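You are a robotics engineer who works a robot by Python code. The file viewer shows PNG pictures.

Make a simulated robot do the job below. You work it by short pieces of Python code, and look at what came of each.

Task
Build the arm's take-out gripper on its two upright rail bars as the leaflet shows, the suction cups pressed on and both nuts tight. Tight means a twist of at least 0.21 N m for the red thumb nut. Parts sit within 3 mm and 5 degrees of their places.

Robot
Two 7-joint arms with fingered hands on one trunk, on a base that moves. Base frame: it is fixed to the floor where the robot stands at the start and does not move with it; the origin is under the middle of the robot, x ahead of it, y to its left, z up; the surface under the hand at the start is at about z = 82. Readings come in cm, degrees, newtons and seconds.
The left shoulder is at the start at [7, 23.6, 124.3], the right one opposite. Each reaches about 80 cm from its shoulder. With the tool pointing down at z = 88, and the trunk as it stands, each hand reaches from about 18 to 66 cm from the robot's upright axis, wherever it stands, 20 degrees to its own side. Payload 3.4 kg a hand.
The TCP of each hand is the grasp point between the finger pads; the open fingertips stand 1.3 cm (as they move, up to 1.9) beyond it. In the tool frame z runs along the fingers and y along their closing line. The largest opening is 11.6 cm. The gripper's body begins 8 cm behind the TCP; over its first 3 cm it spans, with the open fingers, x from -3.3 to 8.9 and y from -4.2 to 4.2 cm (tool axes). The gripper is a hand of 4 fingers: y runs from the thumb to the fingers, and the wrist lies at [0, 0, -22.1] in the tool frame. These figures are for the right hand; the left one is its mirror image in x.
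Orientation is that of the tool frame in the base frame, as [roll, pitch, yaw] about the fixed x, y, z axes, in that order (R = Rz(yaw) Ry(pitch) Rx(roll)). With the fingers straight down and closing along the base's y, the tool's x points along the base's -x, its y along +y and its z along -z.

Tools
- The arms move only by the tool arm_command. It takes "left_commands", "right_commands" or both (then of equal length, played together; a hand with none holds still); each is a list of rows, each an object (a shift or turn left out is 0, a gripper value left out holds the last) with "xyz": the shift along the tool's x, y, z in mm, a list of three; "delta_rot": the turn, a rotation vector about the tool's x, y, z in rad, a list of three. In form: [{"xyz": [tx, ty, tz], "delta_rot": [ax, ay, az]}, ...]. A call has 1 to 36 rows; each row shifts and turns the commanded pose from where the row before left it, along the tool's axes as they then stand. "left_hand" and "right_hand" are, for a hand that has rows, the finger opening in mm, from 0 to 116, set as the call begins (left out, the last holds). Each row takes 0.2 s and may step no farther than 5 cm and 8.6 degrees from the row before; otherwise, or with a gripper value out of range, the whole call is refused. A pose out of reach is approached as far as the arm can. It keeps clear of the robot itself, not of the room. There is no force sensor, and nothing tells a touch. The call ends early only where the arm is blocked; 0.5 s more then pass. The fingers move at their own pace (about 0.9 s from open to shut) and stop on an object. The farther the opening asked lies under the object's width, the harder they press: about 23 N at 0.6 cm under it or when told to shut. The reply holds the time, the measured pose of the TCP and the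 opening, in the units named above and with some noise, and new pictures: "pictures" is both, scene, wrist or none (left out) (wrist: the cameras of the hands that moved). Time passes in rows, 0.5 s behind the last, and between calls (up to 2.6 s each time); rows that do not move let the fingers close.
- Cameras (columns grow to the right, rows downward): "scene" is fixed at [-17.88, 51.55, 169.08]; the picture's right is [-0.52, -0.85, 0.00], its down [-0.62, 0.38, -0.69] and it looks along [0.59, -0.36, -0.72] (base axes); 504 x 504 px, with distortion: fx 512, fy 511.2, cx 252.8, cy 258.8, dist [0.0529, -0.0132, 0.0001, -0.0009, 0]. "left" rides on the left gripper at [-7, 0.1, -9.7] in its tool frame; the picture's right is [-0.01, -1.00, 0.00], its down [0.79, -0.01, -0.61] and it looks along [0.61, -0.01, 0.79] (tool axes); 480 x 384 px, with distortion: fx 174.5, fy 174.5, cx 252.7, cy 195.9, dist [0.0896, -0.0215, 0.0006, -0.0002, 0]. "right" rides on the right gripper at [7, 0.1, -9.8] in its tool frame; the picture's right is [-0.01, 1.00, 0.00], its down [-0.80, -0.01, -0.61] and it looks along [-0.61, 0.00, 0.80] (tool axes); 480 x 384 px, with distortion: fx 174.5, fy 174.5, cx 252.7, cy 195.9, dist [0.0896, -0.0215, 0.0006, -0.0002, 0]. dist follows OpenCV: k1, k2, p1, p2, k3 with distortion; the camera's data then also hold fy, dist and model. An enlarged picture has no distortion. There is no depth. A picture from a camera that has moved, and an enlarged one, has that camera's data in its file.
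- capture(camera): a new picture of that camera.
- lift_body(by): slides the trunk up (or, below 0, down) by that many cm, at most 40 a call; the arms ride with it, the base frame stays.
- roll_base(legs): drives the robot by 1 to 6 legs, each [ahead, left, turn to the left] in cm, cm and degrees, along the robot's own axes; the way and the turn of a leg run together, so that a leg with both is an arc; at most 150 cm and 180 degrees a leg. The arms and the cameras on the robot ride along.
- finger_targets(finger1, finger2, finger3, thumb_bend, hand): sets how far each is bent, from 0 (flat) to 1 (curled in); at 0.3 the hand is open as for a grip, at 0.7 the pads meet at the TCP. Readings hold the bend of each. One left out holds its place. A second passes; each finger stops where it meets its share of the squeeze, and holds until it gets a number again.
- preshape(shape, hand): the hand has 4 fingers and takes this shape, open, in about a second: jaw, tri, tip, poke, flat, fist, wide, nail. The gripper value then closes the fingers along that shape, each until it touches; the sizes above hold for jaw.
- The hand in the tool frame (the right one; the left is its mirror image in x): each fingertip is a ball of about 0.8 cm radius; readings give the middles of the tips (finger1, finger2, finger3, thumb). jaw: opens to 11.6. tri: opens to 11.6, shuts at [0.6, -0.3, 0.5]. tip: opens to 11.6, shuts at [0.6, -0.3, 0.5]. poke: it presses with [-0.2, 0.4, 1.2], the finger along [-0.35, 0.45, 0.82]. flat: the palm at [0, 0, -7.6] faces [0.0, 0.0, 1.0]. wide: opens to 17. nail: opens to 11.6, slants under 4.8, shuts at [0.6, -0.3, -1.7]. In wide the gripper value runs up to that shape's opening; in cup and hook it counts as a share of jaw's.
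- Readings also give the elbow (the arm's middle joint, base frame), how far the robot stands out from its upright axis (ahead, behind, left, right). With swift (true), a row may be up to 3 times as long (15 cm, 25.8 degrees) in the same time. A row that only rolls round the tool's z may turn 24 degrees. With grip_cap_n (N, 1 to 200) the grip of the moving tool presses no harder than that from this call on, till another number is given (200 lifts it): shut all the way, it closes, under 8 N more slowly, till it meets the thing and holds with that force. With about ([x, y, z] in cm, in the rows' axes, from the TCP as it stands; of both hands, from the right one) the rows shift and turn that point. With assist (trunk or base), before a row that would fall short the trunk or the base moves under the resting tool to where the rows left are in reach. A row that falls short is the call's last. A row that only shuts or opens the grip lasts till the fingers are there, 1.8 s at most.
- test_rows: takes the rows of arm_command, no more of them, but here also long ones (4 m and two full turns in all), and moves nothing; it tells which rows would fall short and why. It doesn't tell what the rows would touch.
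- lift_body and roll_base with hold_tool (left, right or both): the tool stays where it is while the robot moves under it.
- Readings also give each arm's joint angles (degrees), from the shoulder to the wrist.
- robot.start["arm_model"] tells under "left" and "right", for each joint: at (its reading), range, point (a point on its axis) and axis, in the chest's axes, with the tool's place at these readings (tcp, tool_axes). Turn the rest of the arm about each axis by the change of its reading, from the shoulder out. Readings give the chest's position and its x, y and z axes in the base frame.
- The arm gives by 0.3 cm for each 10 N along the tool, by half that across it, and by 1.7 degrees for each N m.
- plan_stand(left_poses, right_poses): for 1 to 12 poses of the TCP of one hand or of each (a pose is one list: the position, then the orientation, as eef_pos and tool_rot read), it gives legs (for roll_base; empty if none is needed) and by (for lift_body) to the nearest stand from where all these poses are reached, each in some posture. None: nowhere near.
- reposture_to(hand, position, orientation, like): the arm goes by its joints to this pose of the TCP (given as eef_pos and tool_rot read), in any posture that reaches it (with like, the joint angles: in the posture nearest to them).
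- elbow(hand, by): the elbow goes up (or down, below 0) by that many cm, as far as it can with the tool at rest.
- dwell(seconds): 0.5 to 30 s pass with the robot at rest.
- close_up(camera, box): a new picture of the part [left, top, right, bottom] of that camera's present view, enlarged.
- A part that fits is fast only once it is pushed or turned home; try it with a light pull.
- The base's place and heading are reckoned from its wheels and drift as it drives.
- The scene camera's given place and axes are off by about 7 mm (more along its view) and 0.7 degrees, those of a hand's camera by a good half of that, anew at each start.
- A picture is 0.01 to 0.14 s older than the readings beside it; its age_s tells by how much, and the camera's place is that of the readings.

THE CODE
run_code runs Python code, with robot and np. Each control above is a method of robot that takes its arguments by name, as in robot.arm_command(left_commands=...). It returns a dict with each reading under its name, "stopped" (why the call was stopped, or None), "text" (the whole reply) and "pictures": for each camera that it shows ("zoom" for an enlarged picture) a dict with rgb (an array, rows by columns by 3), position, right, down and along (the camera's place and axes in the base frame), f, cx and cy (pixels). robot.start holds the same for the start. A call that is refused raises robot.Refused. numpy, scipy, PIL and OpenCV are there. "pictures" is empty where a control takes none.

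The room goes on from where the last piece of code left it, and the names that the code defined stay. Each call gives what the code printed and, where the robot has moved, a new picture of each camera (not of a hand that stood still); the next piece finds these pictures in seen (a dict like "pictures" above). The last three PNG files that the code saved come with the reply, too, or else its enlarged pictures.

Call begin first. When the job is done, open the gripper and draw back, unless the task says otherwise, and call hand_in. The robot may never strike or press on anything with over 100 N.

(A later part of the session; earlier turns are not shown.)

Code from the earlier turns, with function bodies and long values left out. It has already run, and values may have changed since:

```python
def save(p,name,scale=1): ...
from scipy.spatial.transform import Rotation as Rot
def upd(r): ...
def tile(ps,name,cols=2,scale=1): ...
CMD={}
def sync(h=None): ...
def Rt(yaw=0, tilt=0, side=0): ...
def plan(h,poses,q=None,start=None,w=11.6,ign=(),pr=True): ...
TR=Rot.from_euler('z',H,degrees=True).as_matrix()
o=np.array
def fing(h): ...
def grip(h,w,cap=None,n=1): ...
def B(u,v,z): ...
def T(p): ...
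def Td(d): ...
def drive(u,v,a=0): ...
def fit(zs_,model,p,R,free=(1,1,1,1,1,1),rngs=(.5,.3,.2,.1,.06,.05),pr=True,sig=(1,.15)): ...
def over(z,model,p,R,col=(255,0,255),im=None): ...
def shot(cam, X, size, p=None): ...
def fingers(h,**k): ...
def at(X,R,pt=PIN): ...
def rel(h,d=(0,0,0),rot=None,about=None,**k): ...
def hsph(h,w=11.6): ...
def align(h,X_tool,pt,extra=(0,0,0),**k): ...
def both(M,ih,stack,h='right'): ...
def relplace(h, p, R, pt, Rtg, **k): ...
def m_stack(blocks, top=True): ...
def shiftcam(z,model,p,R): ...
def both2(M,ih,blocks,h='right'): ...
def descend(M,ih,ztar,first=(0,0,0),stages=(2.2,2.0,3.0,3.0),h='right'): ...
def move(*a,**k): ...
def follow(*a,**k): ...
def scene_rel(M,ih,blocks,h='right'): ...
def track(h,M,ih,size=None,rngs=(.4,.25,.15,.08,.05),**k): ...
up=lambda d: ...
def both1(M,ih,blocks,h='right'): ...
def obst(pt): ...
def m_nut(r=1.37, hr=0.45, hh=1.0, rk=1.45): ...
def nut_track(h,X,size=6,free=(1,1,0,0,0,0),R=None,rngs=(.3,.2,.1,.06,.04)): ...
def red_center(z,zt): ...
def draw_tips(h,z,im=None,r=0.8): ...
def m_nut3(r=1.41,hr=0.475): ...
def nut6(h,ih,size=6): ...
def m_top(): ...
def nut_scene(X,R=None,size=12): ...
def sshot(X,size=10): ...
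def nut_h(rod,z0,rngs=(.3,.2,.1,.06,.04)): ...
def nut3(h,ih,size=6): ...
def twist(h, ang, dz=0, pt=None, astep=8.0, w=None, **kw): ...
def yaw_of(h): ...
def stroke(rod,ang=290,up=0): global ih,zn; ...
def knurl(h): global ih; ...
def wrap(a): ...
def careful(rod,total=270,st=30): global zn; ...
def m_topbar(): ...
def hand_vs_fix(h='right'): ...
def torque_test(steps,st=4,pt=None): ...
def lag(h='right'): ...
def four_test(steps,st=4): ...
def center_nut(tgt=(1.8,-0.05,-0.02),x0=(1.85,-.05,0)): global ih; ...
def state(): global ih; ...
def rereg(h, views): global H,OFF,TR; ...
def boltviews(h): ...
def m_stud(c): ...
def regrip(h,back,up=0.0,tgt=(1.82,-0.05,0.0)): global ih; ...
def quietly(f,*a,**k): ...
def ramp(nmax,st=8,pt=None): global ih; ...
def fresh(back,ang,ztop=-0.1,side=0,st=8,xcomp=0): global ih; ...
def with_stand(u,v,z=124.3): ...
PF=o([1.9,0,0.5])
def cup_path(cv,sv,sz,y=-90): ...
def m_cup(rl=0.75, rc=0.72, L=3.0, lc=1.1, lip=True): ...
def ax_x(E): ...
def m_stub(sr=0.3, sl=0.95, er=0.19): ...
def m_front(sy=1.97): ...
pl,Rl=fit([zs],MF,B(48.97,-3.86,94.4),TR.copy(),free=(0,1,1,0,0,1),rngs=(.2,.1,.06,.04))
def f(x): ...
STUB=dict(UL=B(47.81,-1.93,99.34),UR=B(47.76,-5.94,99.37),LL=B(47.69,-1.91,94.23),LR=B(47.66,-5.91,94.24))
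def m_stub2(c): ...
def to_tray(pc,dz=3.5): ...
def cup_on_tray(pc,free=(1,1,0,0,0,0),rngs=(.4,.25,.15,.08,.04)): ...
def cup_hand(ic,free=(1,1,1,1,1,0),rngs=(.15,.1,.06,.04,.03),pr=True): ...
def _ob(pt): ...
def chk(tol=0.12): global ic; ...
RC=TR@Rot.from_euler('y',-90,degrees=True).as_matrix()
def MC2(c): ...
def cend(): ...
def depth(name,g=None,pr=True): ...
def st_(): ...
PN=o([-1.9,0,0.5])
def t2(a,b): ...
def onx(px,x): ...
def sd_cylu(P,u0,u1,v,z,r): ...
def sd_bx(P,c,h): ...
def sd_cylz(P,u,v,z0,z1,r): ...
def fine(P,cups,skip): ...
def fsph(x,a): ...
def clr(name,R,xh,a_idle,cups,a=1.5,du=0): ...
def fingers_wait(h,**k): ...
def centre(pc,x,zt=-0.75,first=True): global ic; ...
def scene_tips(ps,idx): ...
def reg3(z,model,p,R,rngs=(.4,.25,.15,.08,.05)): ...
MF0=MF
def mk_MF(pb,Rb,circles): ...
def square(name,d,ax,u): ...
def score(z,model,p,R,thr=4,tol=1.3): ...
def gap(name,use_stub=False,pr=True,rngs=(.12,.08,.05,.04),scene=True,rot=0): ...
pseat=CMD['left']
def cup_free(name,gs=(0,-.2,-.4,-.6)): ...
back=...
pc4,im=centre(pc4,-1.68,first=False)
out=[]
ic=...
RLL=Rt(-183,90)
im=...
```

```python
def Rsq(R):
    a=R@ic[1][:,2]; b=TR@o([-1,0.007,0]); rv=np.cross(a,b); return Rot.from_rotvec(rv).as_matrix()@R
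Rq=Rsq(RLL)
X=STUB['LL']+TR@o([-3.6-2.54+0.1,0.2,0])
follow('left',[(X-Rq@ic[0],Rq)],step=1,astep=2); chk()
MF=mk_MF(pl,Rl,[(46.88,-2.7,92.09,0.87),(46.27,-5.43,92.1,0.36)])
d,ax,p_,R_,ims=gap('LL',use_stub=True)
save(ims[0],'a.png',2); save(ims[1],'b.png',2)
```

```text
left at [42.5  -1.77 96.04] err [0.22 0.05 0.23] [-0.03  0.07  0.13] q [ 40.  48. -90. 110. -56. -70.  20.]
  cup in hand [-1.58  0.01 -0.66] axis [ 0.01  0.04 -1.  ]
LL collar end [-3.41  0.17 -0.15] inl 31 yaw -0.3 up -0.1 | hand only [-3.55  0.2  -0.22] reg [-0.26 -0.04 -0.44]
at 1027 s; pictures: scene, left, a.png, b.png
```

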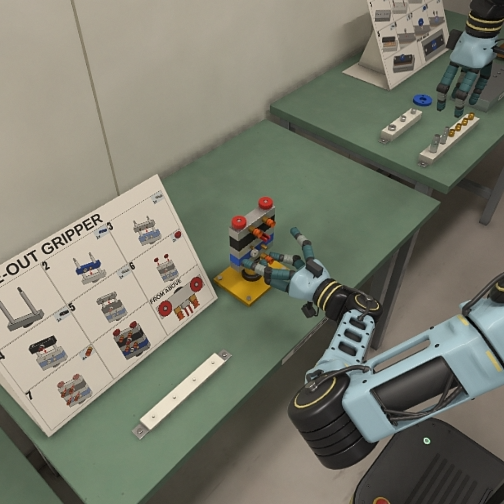

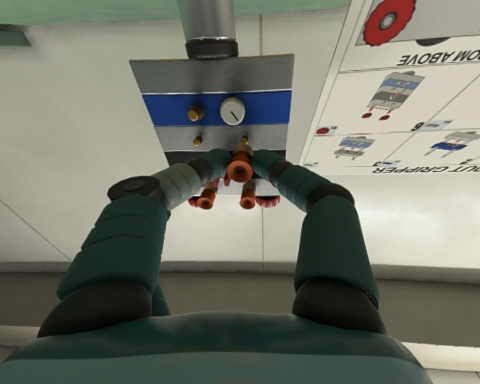

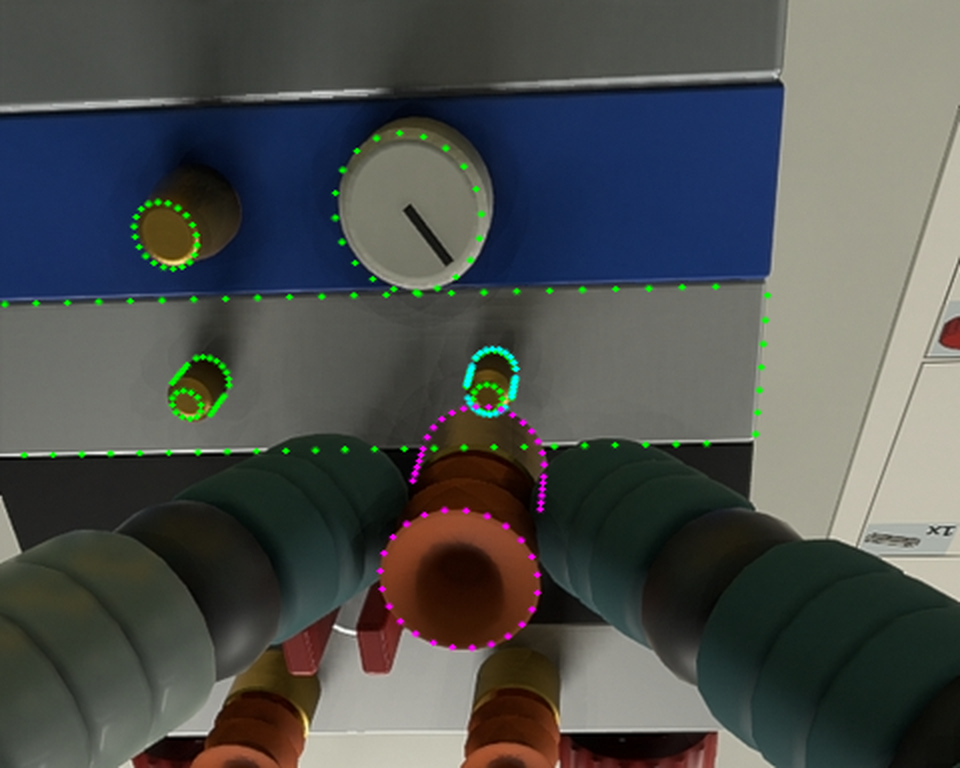

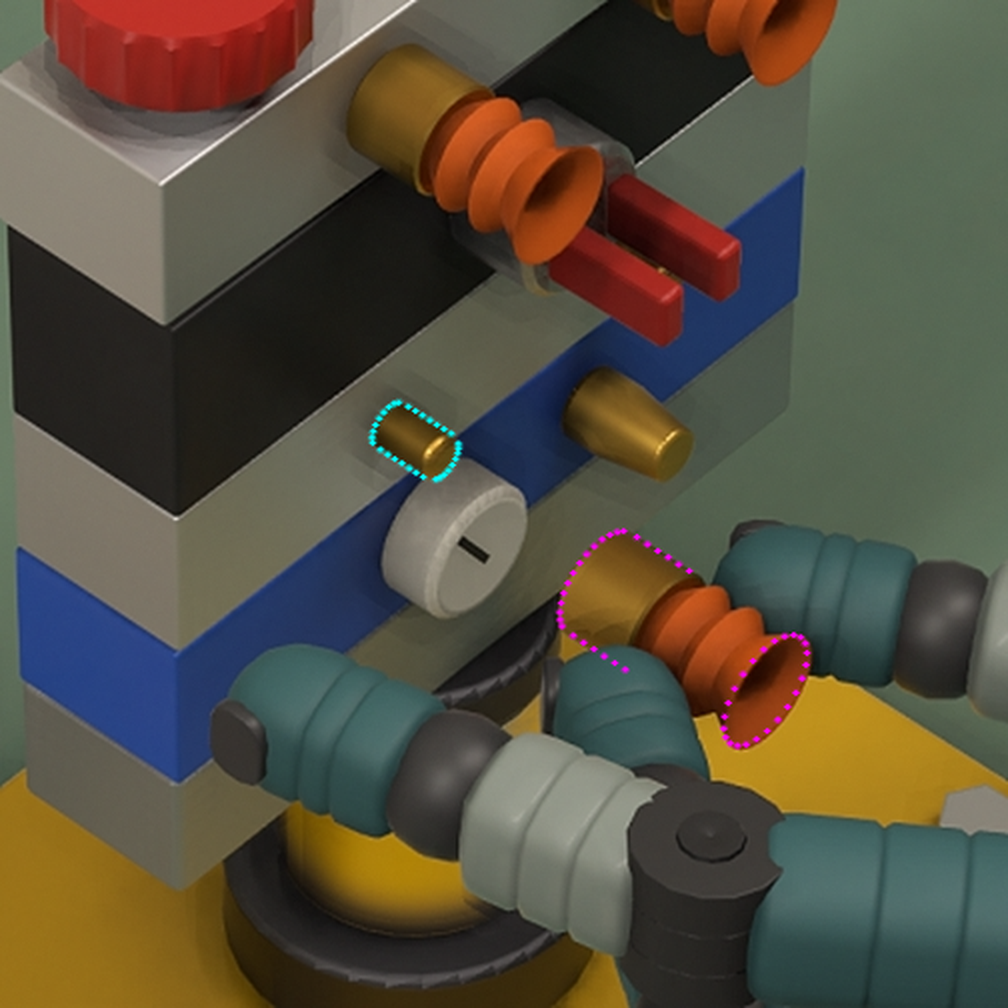

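```python
rel('left',(0.2,-d[1],-d[2]),step=0.2); d,ax,p_,R_,ims=gap('LL',use_stub=True)
for u in (-2.3,-1.6,-1.2):
    rel('left',(u-d[0],-0.8*d[1],-0.8*d[2]),step=0.25); d,ax,p_,R_,ims=gap('LL')
chk()
save(ims[0],'a.png',2); save(ims[1],'b.png',2)
```

```text
left at [42.62 -1.9  95.97] err [0.14 0.09 0.01] [-0.08  0.17  0.02] q [ 40.  48. -90. 110. -55. -70.  20.]
LL collar end [-3.28  0.1  -0.09] inl 30 yaw -0.4 up -0.2 | hand only [-3.41  0.13 -0.15] reg [-0.24  0.04 -0.3 ]
left at [43.63 -1.97 96.03] err [0.17 0.11 0.  ] [-0.06  0.24  0.12] q [ 40.  47. -89. 108. -54. -68.  20.]
LL collar end [-2.33  0.   -0.01] inl 29 yaw -0.3 up -0.2 | hand only [-2.44  0.01 -0.07] reg [-0.27 -0.02 -0.28]
left at [44.29 -2.01 96.01] err [ 0.1   0.07 -0.02] [-0.1   0.27  0.03] q [ 41.  46. -89. 107. -54. -68.  20.]
LL collar end [-1.62  0.01 -0.04] inl 30 yaw -0.4 up -0.3 | hand only [-1.66  0.02 -0.06] reg [-0.15  0.03 -0.26]
left at [44.67 -2.01 96.1 ] err [0.06 0.08 0.03] [-0.07  0.15  0.05] q [ 41.  46. -89. 106. -54. -67.  20.]
LL collar end [-1.21 -0.05  0.03] inl 27 yaw -0.4 up -0.1 | hand only [-1.14 -0.06  0.07] reg [-0.01 -0.05 -0.21]
  cup in hand [-1.58  0.01 -0.67] axis [ 0.01  0.04 -1.  ]
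at 1031 s; pictures: scene, left, a.png, b.png
```

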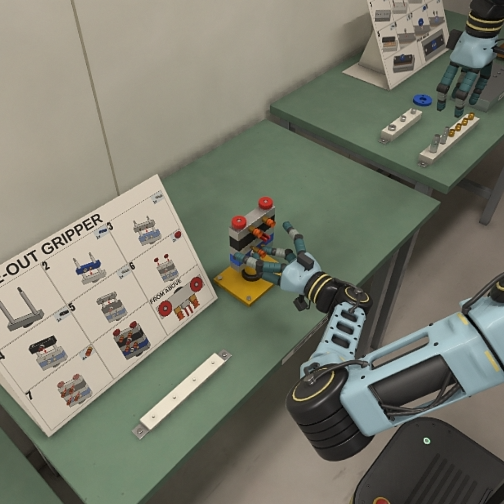

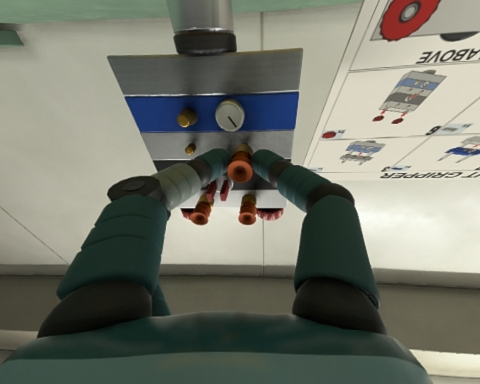

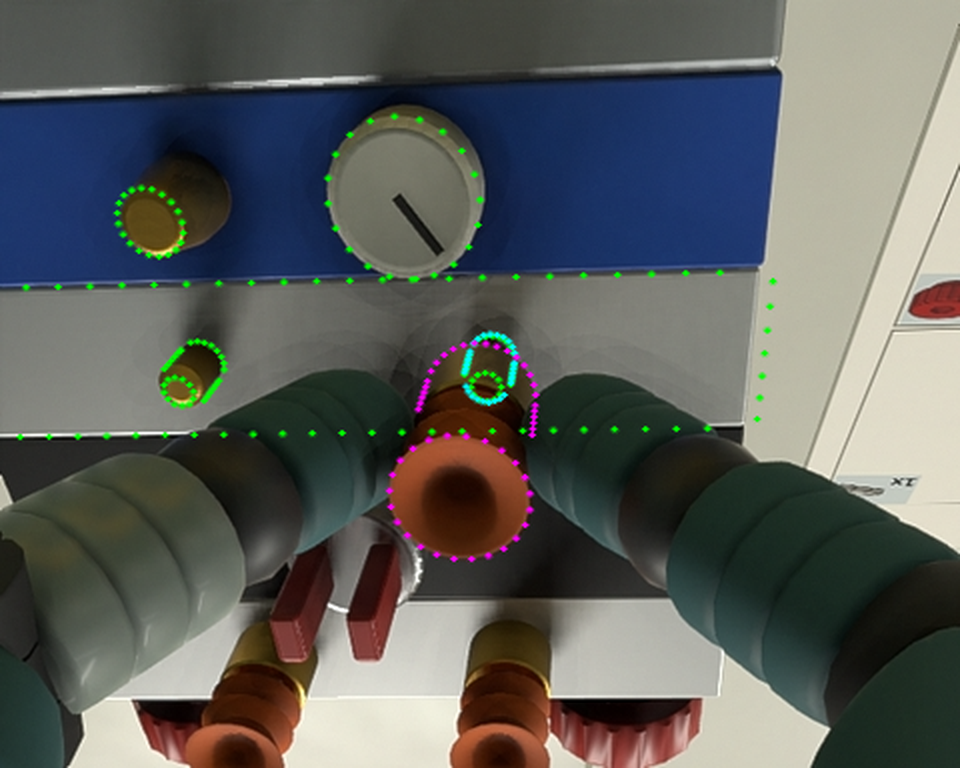

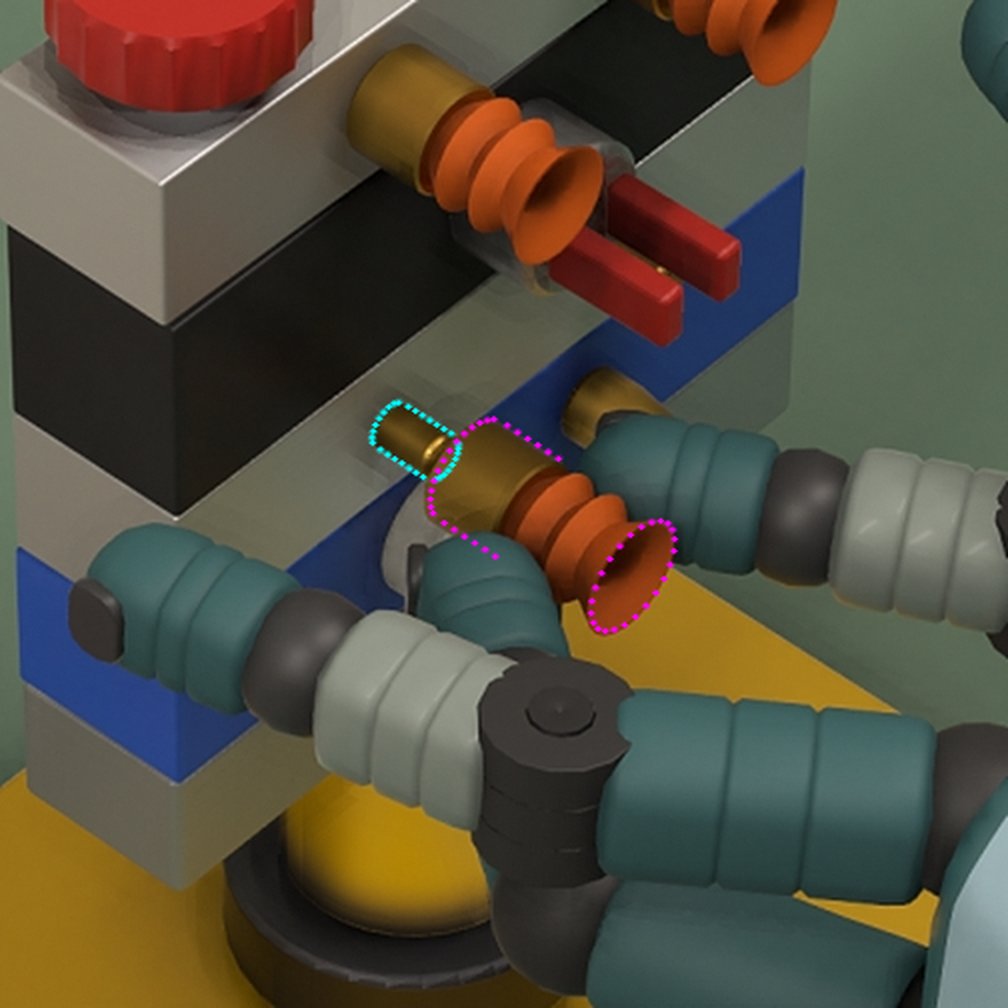

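```python
out=[]
rel('left',(0.2,0.0,-0.01),step=0.1)
for k in range(7):
    rel('left',(0.2,0,0),step=0.1); chk(0.35); d,im=depth('LL'); out.append(im)
    if d[0]>-0.09 : break
tile(out[-4:],'a.png',2)
```

```text
left at [44.94 -1.97 96.13] err [0.13 0.12 0.07] [-0.01  0.18  0.03] q [ 41.  46. -88. 106. -54. -67.  20.]
left at [45.15 -1.84 96.13] err [0.14 0.25 0.07] [-0.02  0.12  0.07] q [ 42.  46. -88. 106. -54. -66.  20.]
  cup in hand [-1.55  0.   -0.67] axis [ 0.04  0.04 -1.  ]
LL scene: collar end [-0.71 -0.04  0.  ] inliers 31
left at [45.32 -1.95 96.12] err [0.11 0.14 0.06] [-0.07  0.12 -0.03] q [ 42.  46. -88. 105. -53. -66.  20.]
  cup in hand [-1.51 -0.02 -0.67] axis [ 0.08 -0.01 -1.  ]
LL scene: collar end [-0.58  0.02  0.  ] inliers 31
left at [45.54 -1.88 96.04] err [ 0.13  0.2  -0.02] [-0.07  0.19  0.05] q [ 42.  45. -88. 105. -53. -66.  20.]
  cup in hand [-1.52 -0.01 -0.66] axis [ 0.06  0.02 -1.  ]
LL scene: collar end [-0.3   0.01  0.  ] inliers 31
left at [45.82 -1.97 95.99] err [ 0.21  0.12 -0.07] [-0.03  0.14 -0.  ] q [ 42.  45. -88. 104. -53. -66.  20.]
  cup in hand [-1.57  0.   -0.68] axis [ 0.03  0.04 -1.  ]
LL scene: collar end [-0.04 -0.02  0.  ] inliers 33
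at 1035 s; pictures: scene, left, a.png
```

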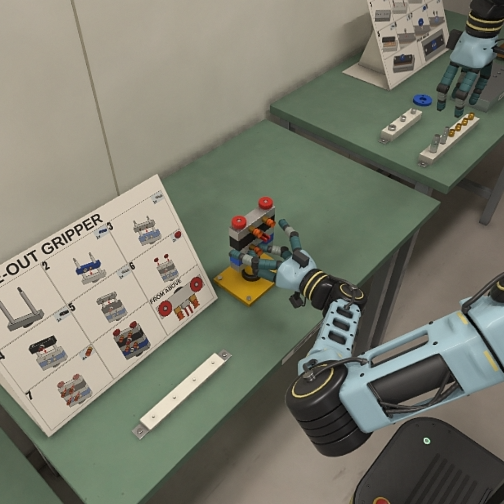

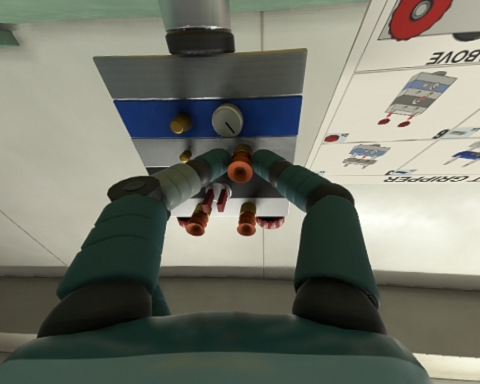

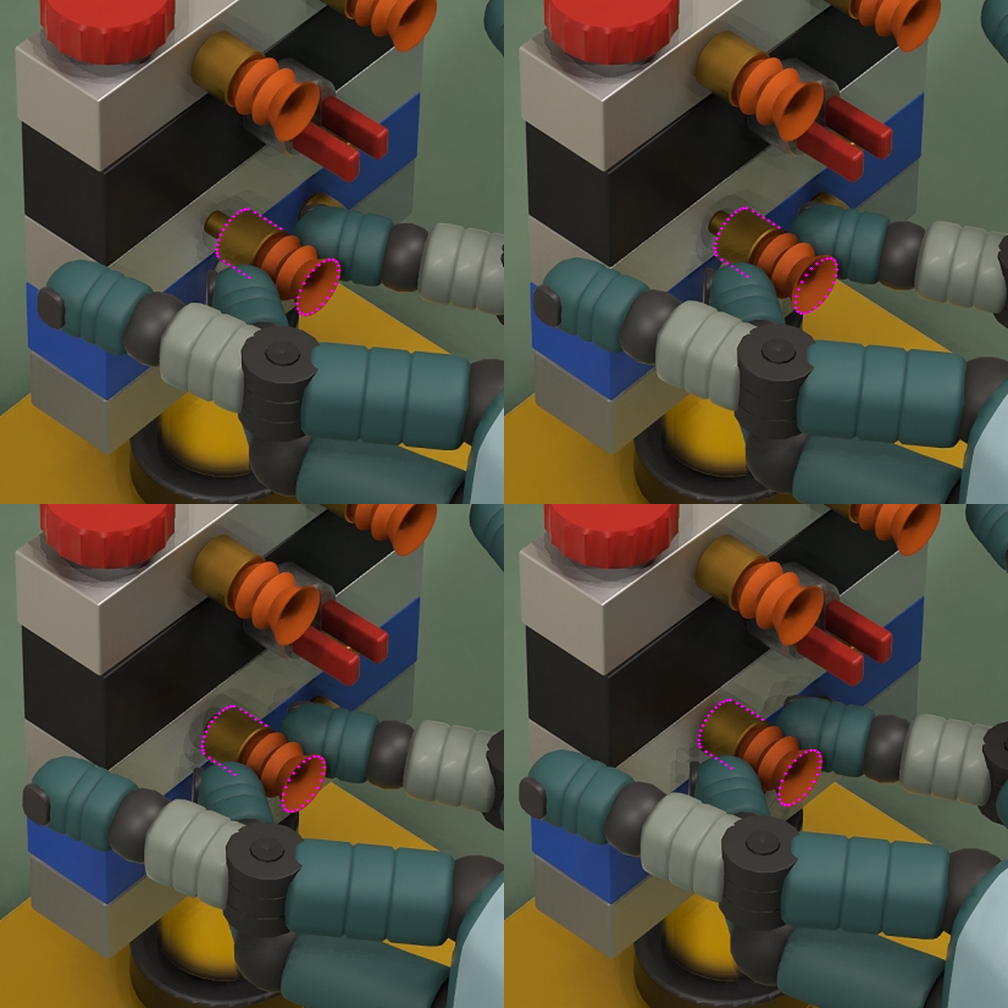

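```python
def push_home(name,pair,side):
    # pair: finger names; side: +1/-1 which tip (tool y) goes on the lip
    global pseat
    pseat=CMD['left']; lip0=ic[0].copy()
    rel('left',(0.3,0,0),step=0.1); upd(robot.dwell(seconds=0.5)); depth(name,g=-0.05)
    rel('left',(-0.15,0,0),step=0.1)
    fingers_wait('left',**{pair[0]:0.635,pair[1]:0.635})
    move('left',pseat[0]+TR@o([-3.2,0,0]),pseat[1],step=0.5); d,im0=depth(name)
    fingers_wait('left',**{pair[0]:0.7,pair[1]:0.7}); upd(robot.dwell(seconds=1)); fing('left')
    base=pseat[0]-pseat[1][:,1]*0.8*side; uc=lip0[2]-1.3   # contact offset
    move('left',base+TR@o([uc-0.4,0,0]),pseat[1],step=0.4)
    out=[im0]
    for du in (0.4,0.35,0.35):
        rel('left',(du,0,0),step=0.12); d,im=depth(name,g=-0.05); out.append(im)
    return out
out=push_home('LL',('finger1','thumb_bend'),+1)
tile(out,'a.png',2)
```

```text
left at [45.88 -2.01 96.05] err [-0.03  0.07 -0.01] [-0.01  0.17  0.09] q [ 42.  45. -88. 104. -53. -66.  20.]
LL scene: collar end [-0.01 -0.01  0.  ] inliers 28
left at [45.84 -1.99 96.08] err [0.07 0.1  0.02] [-0.01  0.17  0.1 ] q [ 42.  45. -88. 104. -53. -66.  20.]
fingers w 2.13 bend [0.63, 0.25, 0.28, 0.63] [[-1.87, 1.77, 0.54], [1.87, 7.2, 0.24], [1.83, -6.78, 0.36], [-1.9, -1.93, 0.49]]
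left at [42.57 -1.98 96.07] err [0.16 0.11 0.01] [-0.03  0.32 -0.01] q [ 39.  48. -89. 110. -55. -69.  19.]
LL scene: collar end [-0.11  0.02  0.  ] inliers 25
fingers w 0.11 bend [0.7, 0.25, 0.28, 0.7] [[-1.88, 0.77, 0.48], [1.87, 7.2, 0.24], [1.83, -6.78, 0.36], [-1.92, -0.8, 0.44]]
fingers w 0.11 bend [0.7, 0.25, 0.28, 0.7] [[-1.88, 0.77, 0.48], [1.87, 7.2, 0.24], [1.83, -6.78, 0.36], [-1.92, -0.8, 0.44]]
left at [43.51 -1.12 96.19] err [0.24 0.16 0.09] [0.02 0.23 0.1 ] q [ 41.  49. -90. 109. -55. -68.  21.]
left at [43.86 -1.2  96.21] err [0.19 0.09 0.11] [0.04 0.13 0.1 ] q [ 41.  48. -90. 108. -54. -68.  21.]
LL scene: collar end [-0.1   0.01  0.  ] inliers 30
left at [44.01 -1.04 96.04] err [-0.01  0.25 -0.07] [ 0.01  0.25 -0.05] q [ 41.  48. -89. 108. -54. -67.  21.]
LL scene: collar end [-0.03 -0.02  0.  ] inliers 27
left at [43.94 -1.28 96.17] err [-0.43  0.01  0.06] [-0.1   0.43 -0.29] q [ 41.  48. -89. 108. -54. -67.  21.]
LL scene: collar end [-0.03 -0.02  0.  ] inliers 26
at 1048 s; pictures: scene, left, a.png
```

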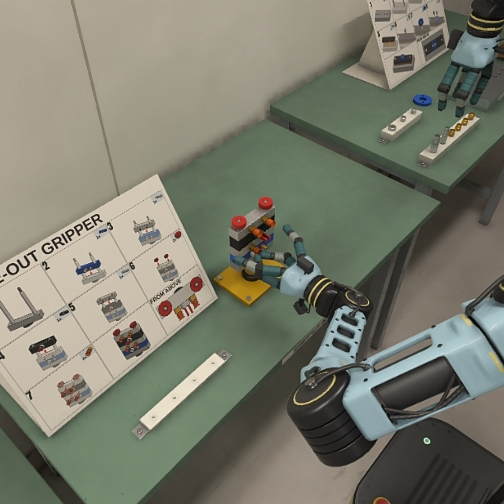

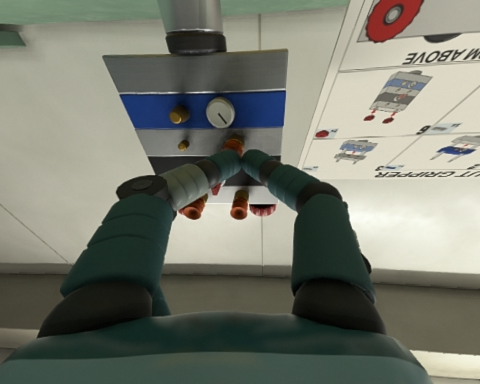

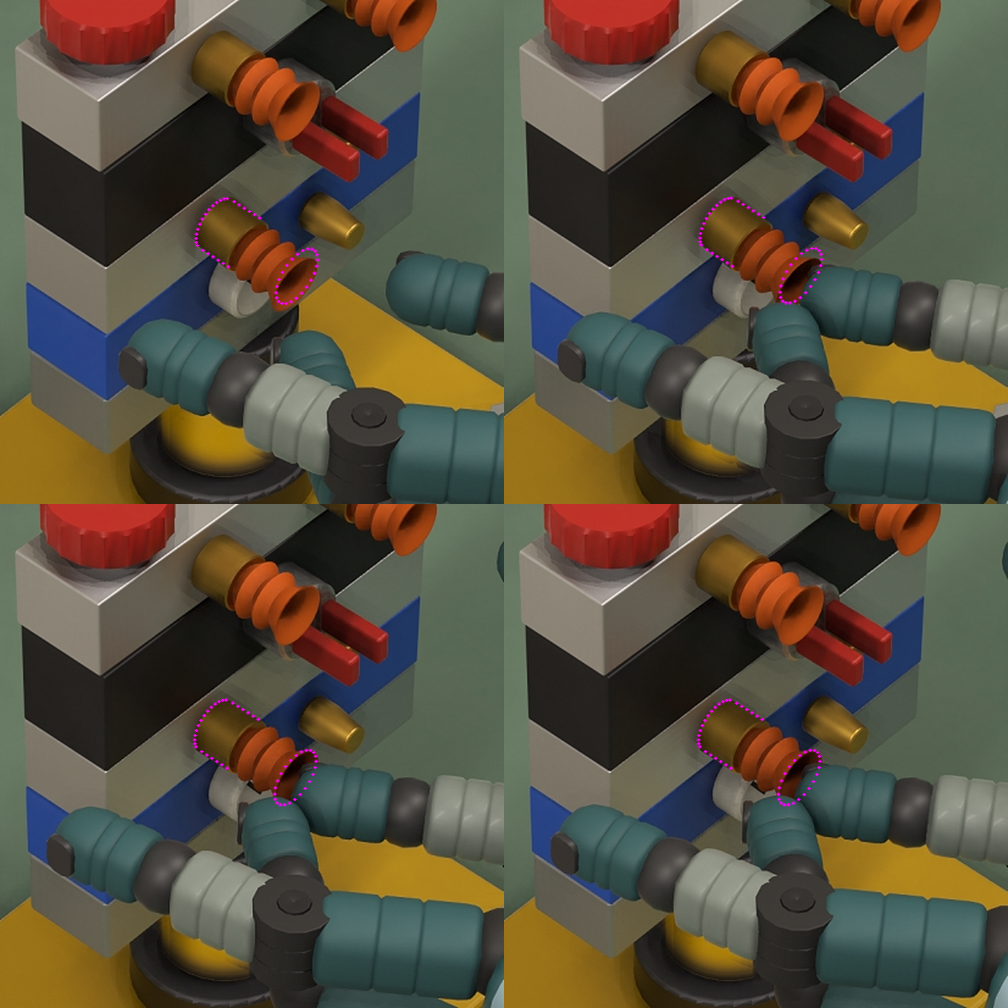

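```python
def pull_test(name,pair,steps=(0.645,0.66,0.68)):
    global ic
    upd(robot.dwell(seconds=0.5))
    rel('left',(-1.0,0,0),step=0.2); move('left',pseat[0]+TR@o([-3,0,0]),pseat[1],step=0.4)
    d,im0=depth(name,g=-0.05)
    fingers_wait('left',**{pair[0]:0.625,pair[1]:0.625})
    move('left',pseat[0]+TR@o([0,0,0]),pseat[1],step=0.4)
    ic,_=cup_hand(ic,rngs=(.25,.15,.1,.06,.04))
    for b in steps: quietly(fingers,'left',**{pair[0]:b,pair[1]:b})
    upd(robot.dwell(seconds=0.5)); fing('left'); ic,_=cup_hand(ic)
    out=[im0]
    for du in (-0.2,-0.2,-0.15):
        rel('left',(du,0,0),step=0.1); ic,_=cup_hand(ic,rngs=(.25,.15,.1,.06,.04)); d,im=depth(name); out.append(im)
        if d[0]<-0.2: print('CAME ALONG'); break
    return out
out=pull_test('LL',('finger1','thumb_bend'))
tile(out,'a.png',2)
```

```text
left at [43.53 -0.98 96.11] err [0.16 0.31 0.01] [-0.01  0.25  0.05] q [ 41.  49. -89. 109. -55. -68.  21.]
left at [42.71 -1.84 96.08] err [0.1  0.25 0.02] [-0.04  0.2   0.03] q [ 40.  48. -90. 110. -55. -69.  20.]
LL scene: collar end [-0.08  0.02  0.  ] inliers 30
fingers w 2.43 bend [0.62, 0.25, 0.28, 0.62] [[-1.87, 1.96, 0.36], [1.87, 7.2, 0.24], [1.83, -6.78, 0.36], [-1.93, -1.96, 0.33]]
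left at [45.84 -1.87 96.01] err [ 0.23  0.22 -0.05] [0.02 0.18 0.05] q [ 42.  45. -88. 104. -53. -66.  20.]
  cup in hand [-1.72  0.13 -0.81] axis [ 0.08  0.05 -1.  ]
fingers w 1.18 bend [0.64, 0.25, 0.28, 0.69] [[-1.9, 1.58, 0.64], [1.87, 7.2, 0.24], [1.83, -6.78, 0.36], [-1.82, -1.1, 0.48]]
  cup in hand [-1.74  0.25 -0.82] axis [ 0.08  0.05 -0.99]
left at [45.77 -1.74 96.06] err [0.36 0.34 0.  ] [0.05 0.21 0.16] q [ 42.  46. -88. 105. -53. -66.  20.]
  cup in hand [-1.74  0.24 -0.78] axis [ 0.08  0.05 -0.99]
LL scene: collar end [-0.03 -0.03  0.  ] inliers 26
left at [45.48 -1.76 96.07] err [0.27 0.32 0.01] [ 0.04 -0.    0.1 ] q [ 41.  46. -88. 105. -54. -66.  20.]
  cup in hand [-1.73  0.23 -0.71] axis [ 0.08  0.05 -0.99]
LL scene: collar end [-0.03 -0.03  0.  ] inliers 26
left at [45.32 -1.71 96.09] err [0.26 0.38 0.03] [0.02 0.1  0.11] q [ 41.  46. -88. 105. -54. -66.  20.]
  cup in hand [-1.69  0.2  -0.49] axis [ 0.09  0.05 -0.99]
LL scene: collar end [-0.08 -0.02  0.  ] inliers 29
at 1060 s; pictures: scene, left, a.png
```

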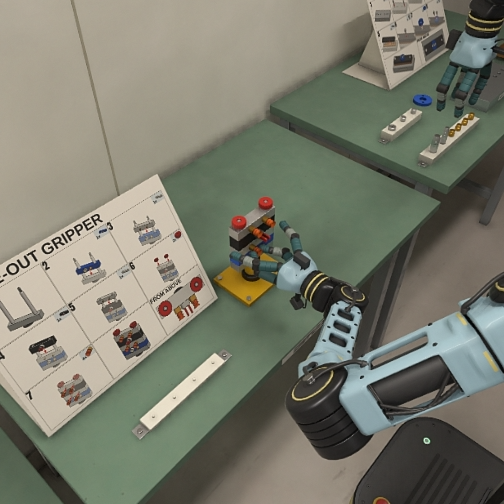

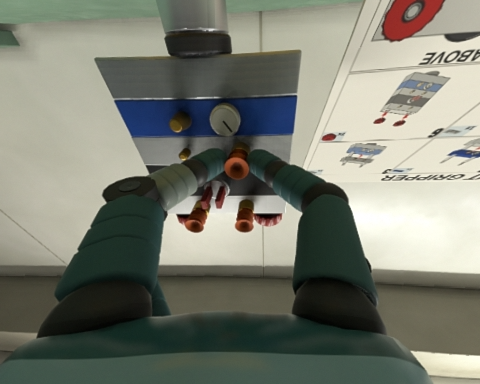

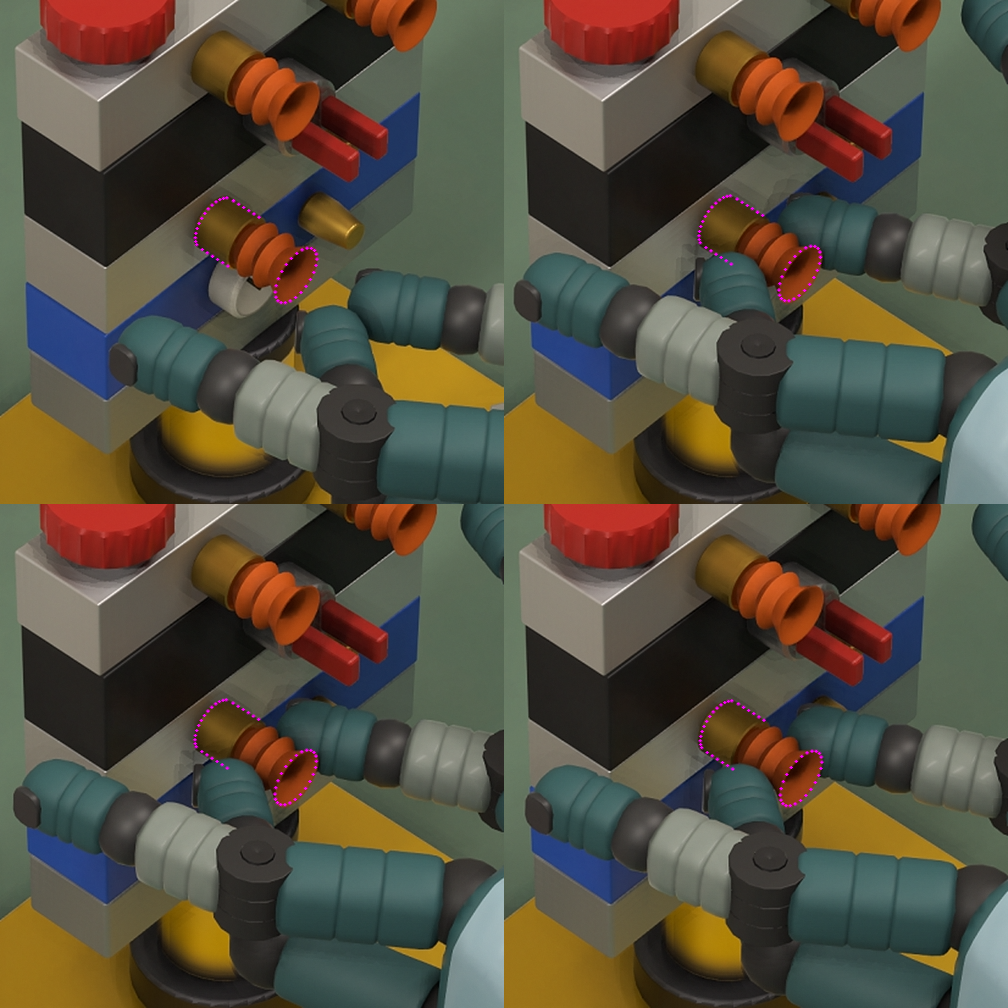

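```python
rel('left',(0.1,0,0),step=0.1)
fingers_wait('left',finger1=0.625,thumb_bend=0.625)
rel('left',(-3.2,0,0),step=0.5); rel('left',(-2.5,-1.5,0.8),step=1)
fingers_wait('left',finger1=0.45,thumb_bend=0.45)
def survey(names):
    zl0=shot('left',B(46.5,-3.9,96.6),14); zl=reg3(zl0,MF0,pl,Rl); a=zl['rgb'].copy(); zs=sshot(B(46.5,-3.9,96.6),10); b=zs['rgb'].copy()
    for n in names:
        st=STUB[n]; z1=shot('left',st+TR@o([-1.3,0,0]),6); z1['position']=z1['position']+zl['position']-zl0['position']; z2=sshot(st+TR@o([-1.3,0,0]),6)
        z1=quietly(shiftcam,z1,MC2,st+TR@o([-2.62,0,0]),RC)
        p,R=fit([z1,z2],MC2,st+TR@o([-2.62,0,0]),RC,free=(1,1,1,0,1,1),rngs=(.15,.1,.06,.04,.03),pr=False); ax=-Td(R[:,2])
        print(n,'collar',Td(p-R[:,2]*2.54-st).round(2),'lip',Td(p-st).round(2),'yaw %.1f up %.1f'%(np.degrees(ax[1]),np.degrees(ax[2])),score(z1,MC2,p,R),score(z2,MC2,p,R))
        a=over(zl,MC2,p,R,im=a); b=over(zs,MC2,p,R,im=b)
    save(a,'a.png',2); save(b,'b.png',2)
survey(['UL','UR','LL'])
```

```text
left at [45.3  -1.71 96.1 ] err [0.14 0.37 0.04] [0.02 0.1  0.11] q [ 41.  46. -88. 105. -54. -66.  20.]
fingers w 2.29 bend [0.63, 0.25, 0.28, 0.62] [[-1.91, 1.93, 0.46], [1.87, 7.2, 0.24], [1.83, -6.78, 0.36], [-1.93, -1.93, 0.51]]
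left at [42.06 -1.78 95.96] err [ 0.1   0.31 -0.1 ] [0.02 0.21 0.08] q [ 40.  48. -90. 111. -56. -70.  20.]
left at [39.54 -3.49 96.9 ] err [0.07 0.09 0.04] [-0.01  0.16  0.1 ] q [ 38.  48. -91. 115. -56. -74.  16.]
fingers w 7.4 bend [0.45, 0.25, 0.28, 0.44] [[-1.92, 4.41, 0.54], [1.87, 7.2, 0.24], [1.83, -6.78, 0.36], [-1.86, -4.41, 0.48]]
UL collar [-0.08 -0.02  0.01] lip [-2.62 -0.   -0.  ] yaw -0.4 up 0.3 29 30
UR collar [-0.08 -0.01 -0.01] lip [-2.62  0.01 -0.01] yaw -0.4 up -0.0 27 34
LL collar [-0.08  0.02  0.01] lip [-2.62 -0.01 -0.01] yaw 0.5 up 0.4 31 29
at 1068 s; pictures: scene, left, a.png, b.png
```

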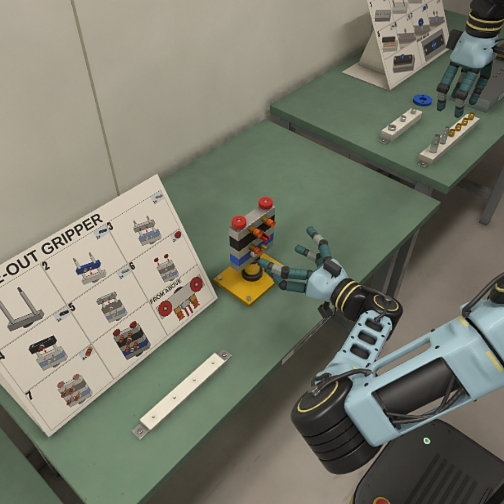

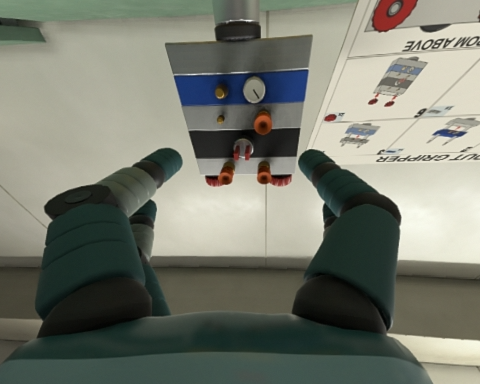

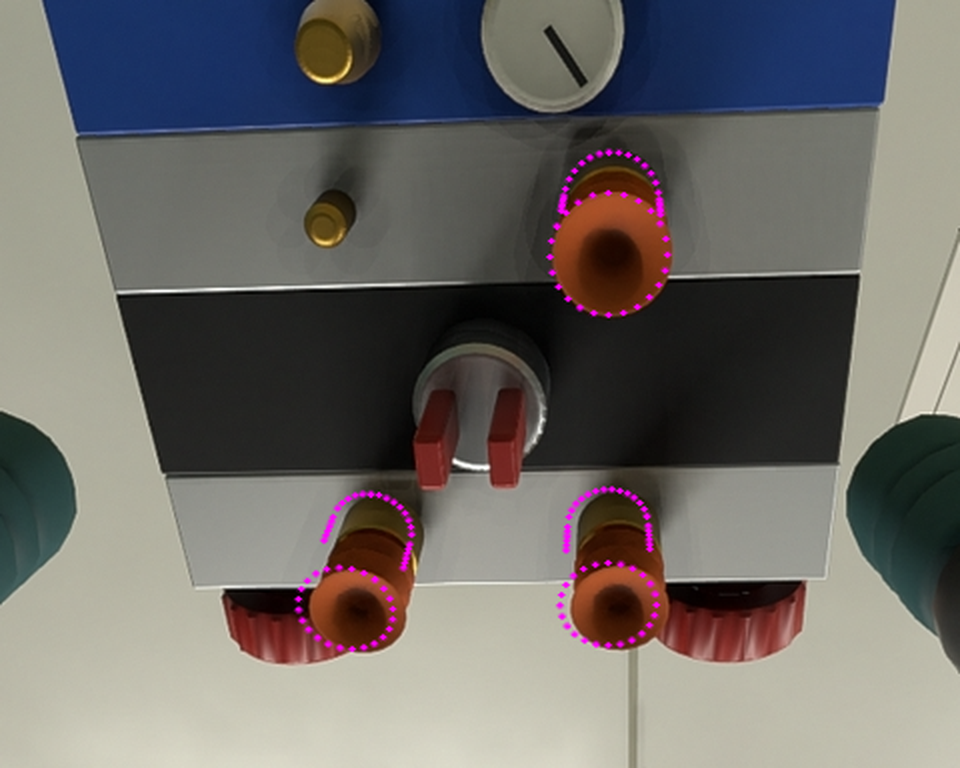

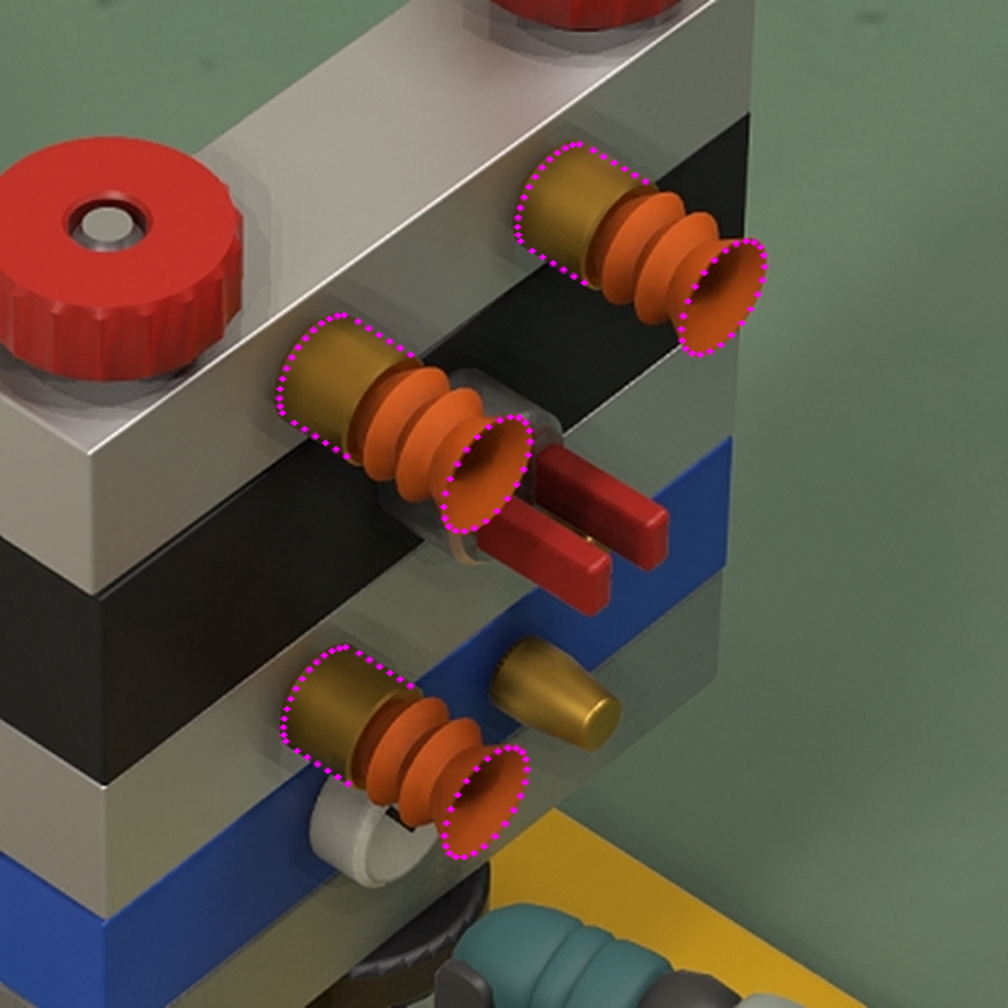

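```python
sync('left')
path=[at(B(38,0,98),Rt(-140,90),PF),at(B(38.5,6,99),Rt(-100,65),PF),at(B(39,8,102),Rt(-90,30),PF),at(B(42,8,106),Rt(-90,0),PF)]
plan('left',path,w=13); follow('left',path)
upd(robot.preshape(shape='jaw',hand='left')); grip('left',36,cap=200,n=3)
ims=[]
for f1,tb in [(0.0,0.85),(0.0,1.0),(0.0,0.0)]:
    fingers_wait('left',finger1=f1); fingers_wait('left',thumb_bend=tb)
    ims+= [robot.capture(camera='left')['pictures']['left'],sshot(CMD['left'][0]+[0,0,4],24)]
tile(ims,'a.png',2)
```

```text
[37.5  -1.22 96.54] err 0.00 (np.float64(5.1), 'front') [ 30.  51. -86. 118. -59. -75.  58.] elbow [  6.  26. 108.]
[37.91  4.13 98.91] err 0.00 (np.float64(4.4), 'front') [ 33.  68. -70. 136. -14. -65.  78.] elbow [  4.  31. 114.]
[ 38.75   6.1  102.43] err 0.00 (np.float64(3.9), 'fixture') [ 53.  63. -55. 126.  53. -83.  56.] elbow [  9.  30. 117.]
[ 42.    6.1 106.5] err 0.00 (np.float64(3.4), 'fixture') [  71.   40.  -56.   87.   74. -110.   39.] elbow [ 18.  22. 119.]
left at [ 42.02   6.29 106.58] err [0.02 0.19 0.08] [-0.04  0.13 -0.26] q [  74.   42.  -60.   88.   77. -108.   40.]
jaw w 3.56 bend [0.58, 0.58, 0.58, 0.58] [[-1.94, 2.63, 0.43], [1.88, 2.6, 0.39], [1.88, -2.61, 0.37], [-1.88, -2.58, 0.48]]
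fingers w 10.34 bend [0.0, 0.58, 0.58, 0.58] [[-1.93, 9.18, -1.06], [1.88, 2.6, 0.39], [1.88, -2.61, 0.37], [-1.88, -2.58, 0.48]]
fingers w 6.7 bend [0.0, 0.58, 0.58, 0.85] [[-1.93, 9.18, -1.06], [1.88, 2.6, 0.39], [1.88, -2.61, 0.37], [-1.91, 1.04, -0.62]]
fingers w 6.66 bend [0.0, 0.58, 0.58, 0.85] [[-1.93, 9.18, -1.06], [1.88, 2.6, 0.39], [1.88, -2.61, 0.37], [-1.9, 1.2, -0.76]]
fingers w 5.34 bend [0.0, 0.58, 0.58, 1.0] [[-1.93, 9.18, -1.06], [1.88, 2.6, 0.39], [1.88, -2.61, 0.37], [-1.96, 2.39, -2.32]]
fingers w 5.34 bend [0.0, 0.58, 0.58, 1.0] [[-1.93, 9.18, -1.06], [1.88, 2.6, 0.39], [1.88, -2.61, 0.37], [-1.96, 2.39, -2.32]]
fingers w 16.88 bend [0.0, 0.58, 0.58, 0.0] [[-1.93, 9.18, -1.06], [1.88, 2.6, 0.39], [1.88, -2.61, 0.37], [-1.95, -9.2, -1.08]]
at 1086 s; pictures: scene, left, a.png
```

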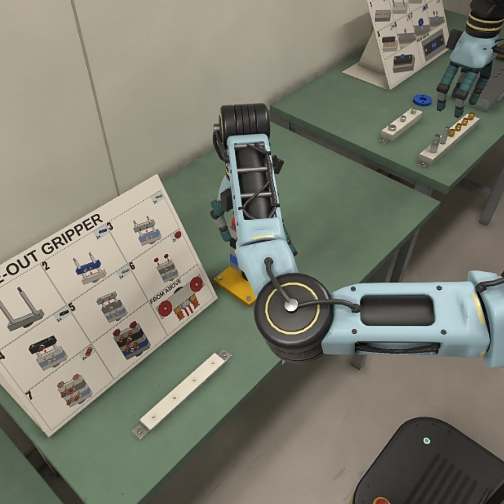

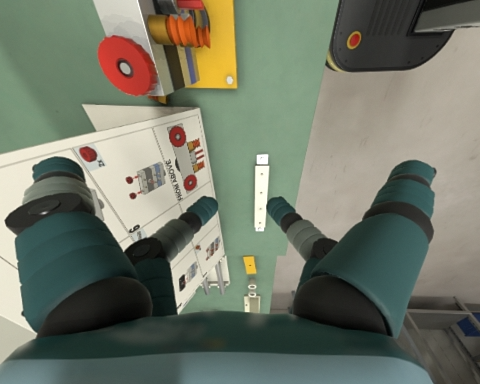

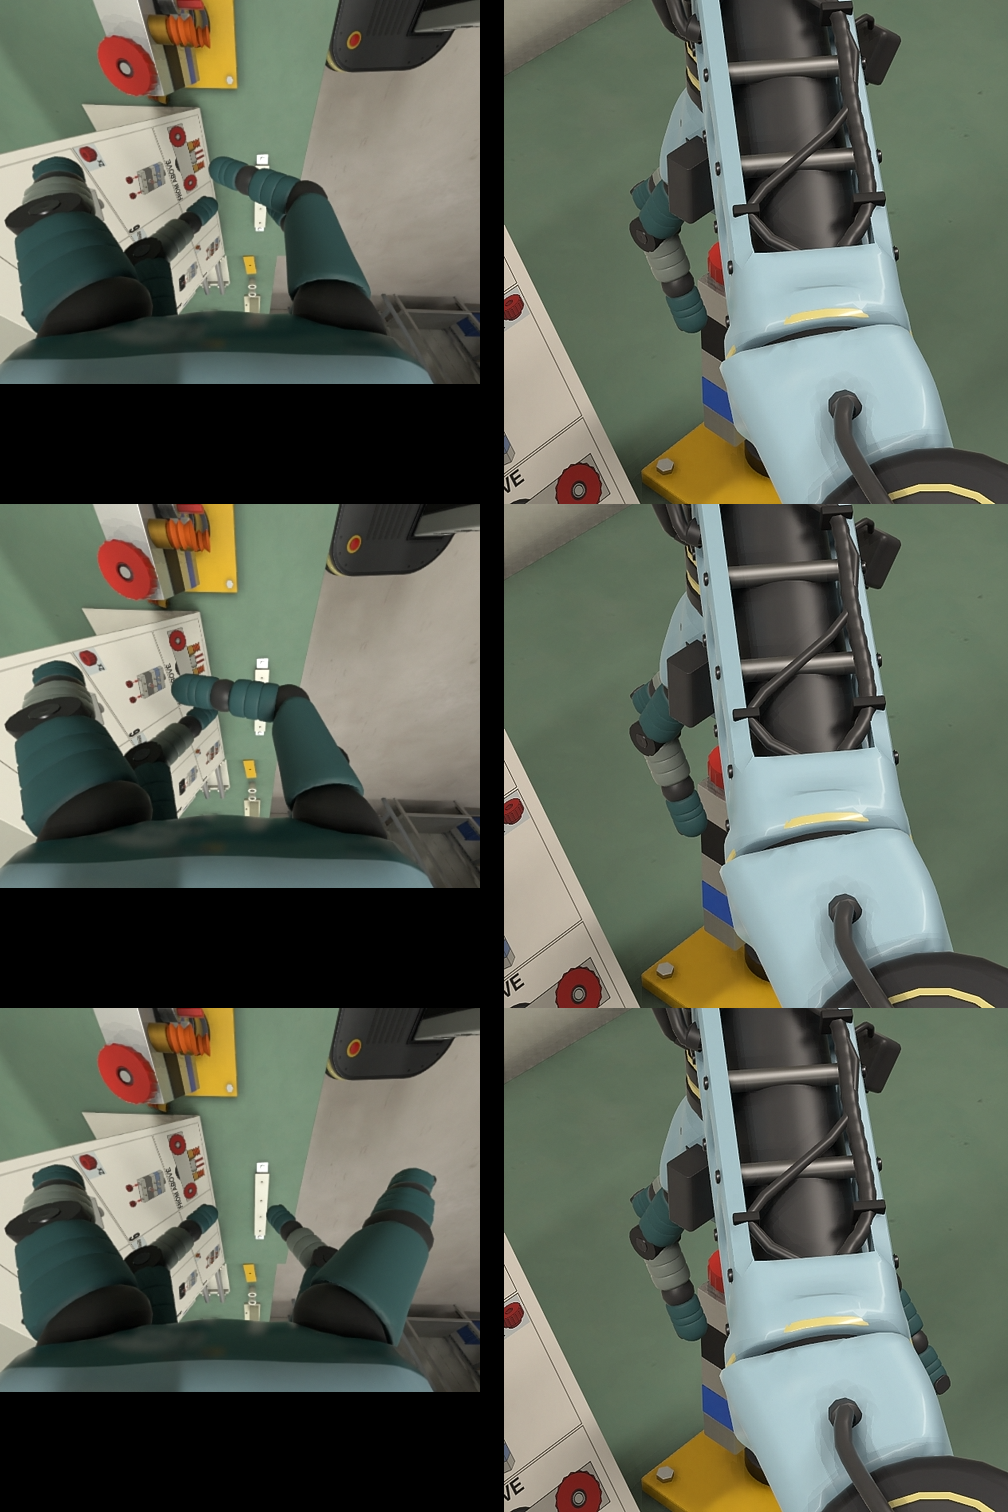

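```python
fingers_wait('left',thumb_bend=0.85)
move('left',B(42,1.5,107.5))
drive(-1.0,-17.2,0)
print(T(CMD['left'][0]))
Rlie=lambda ang: TR@Rot.from_euler('z',ang,degrees=True).as_matrix()@Rot.from_euler('y',90,degrees=True).as_matrix()  # cup z (to lip) at angle ang from +u
pf=B(57.8,4.3,82.87); Rf=Rlie(-18)
z=shot('left',pf-Rf[:,2],7)
pf,Rf=fit([z],MC2,pf,Rf,free=(1,1,0,0,0,1),rngs=(.6,.4,.25,.15,.08,.05))
print('axis',Td(Rf[:,2]),'centre',T(pf-1.27*Rf[:,2]))
save(over(z,MC2,pf,Rf),'a.png',2)
z2=shot('left',B(56,6,86),24); save(z2,'b.png',2)
```

```text
fingers w 6.62 bend [0.0, 0.58, 0.58, 0.85] [[-1.93, 9.18, -1.06], [1.88, 2.6, 0.39], [1.88, -2.61, 0.37], [-1.9, 1.14, -0.6]]
left at [ 41.84   1.6  107.32] err [-0.16  0.1  -0.18] [ 0.13  0.08 -0.12] q [  80.   38.  -68.   87.   81. -105.   47.]
at [ -1.01 -17.47   0.04] []
[ 50.83   1.49 107.35]
fit [57.51  4.43 82.87] rpy [15.79 90.    0.  ] med res 0.012 inl 0.75 44
axis [ 0.96 -0.27  0.  ] centre [56.29  4.78 82.87]
at 1091 s; pictures: scene, right, left, a.png, b.png
```

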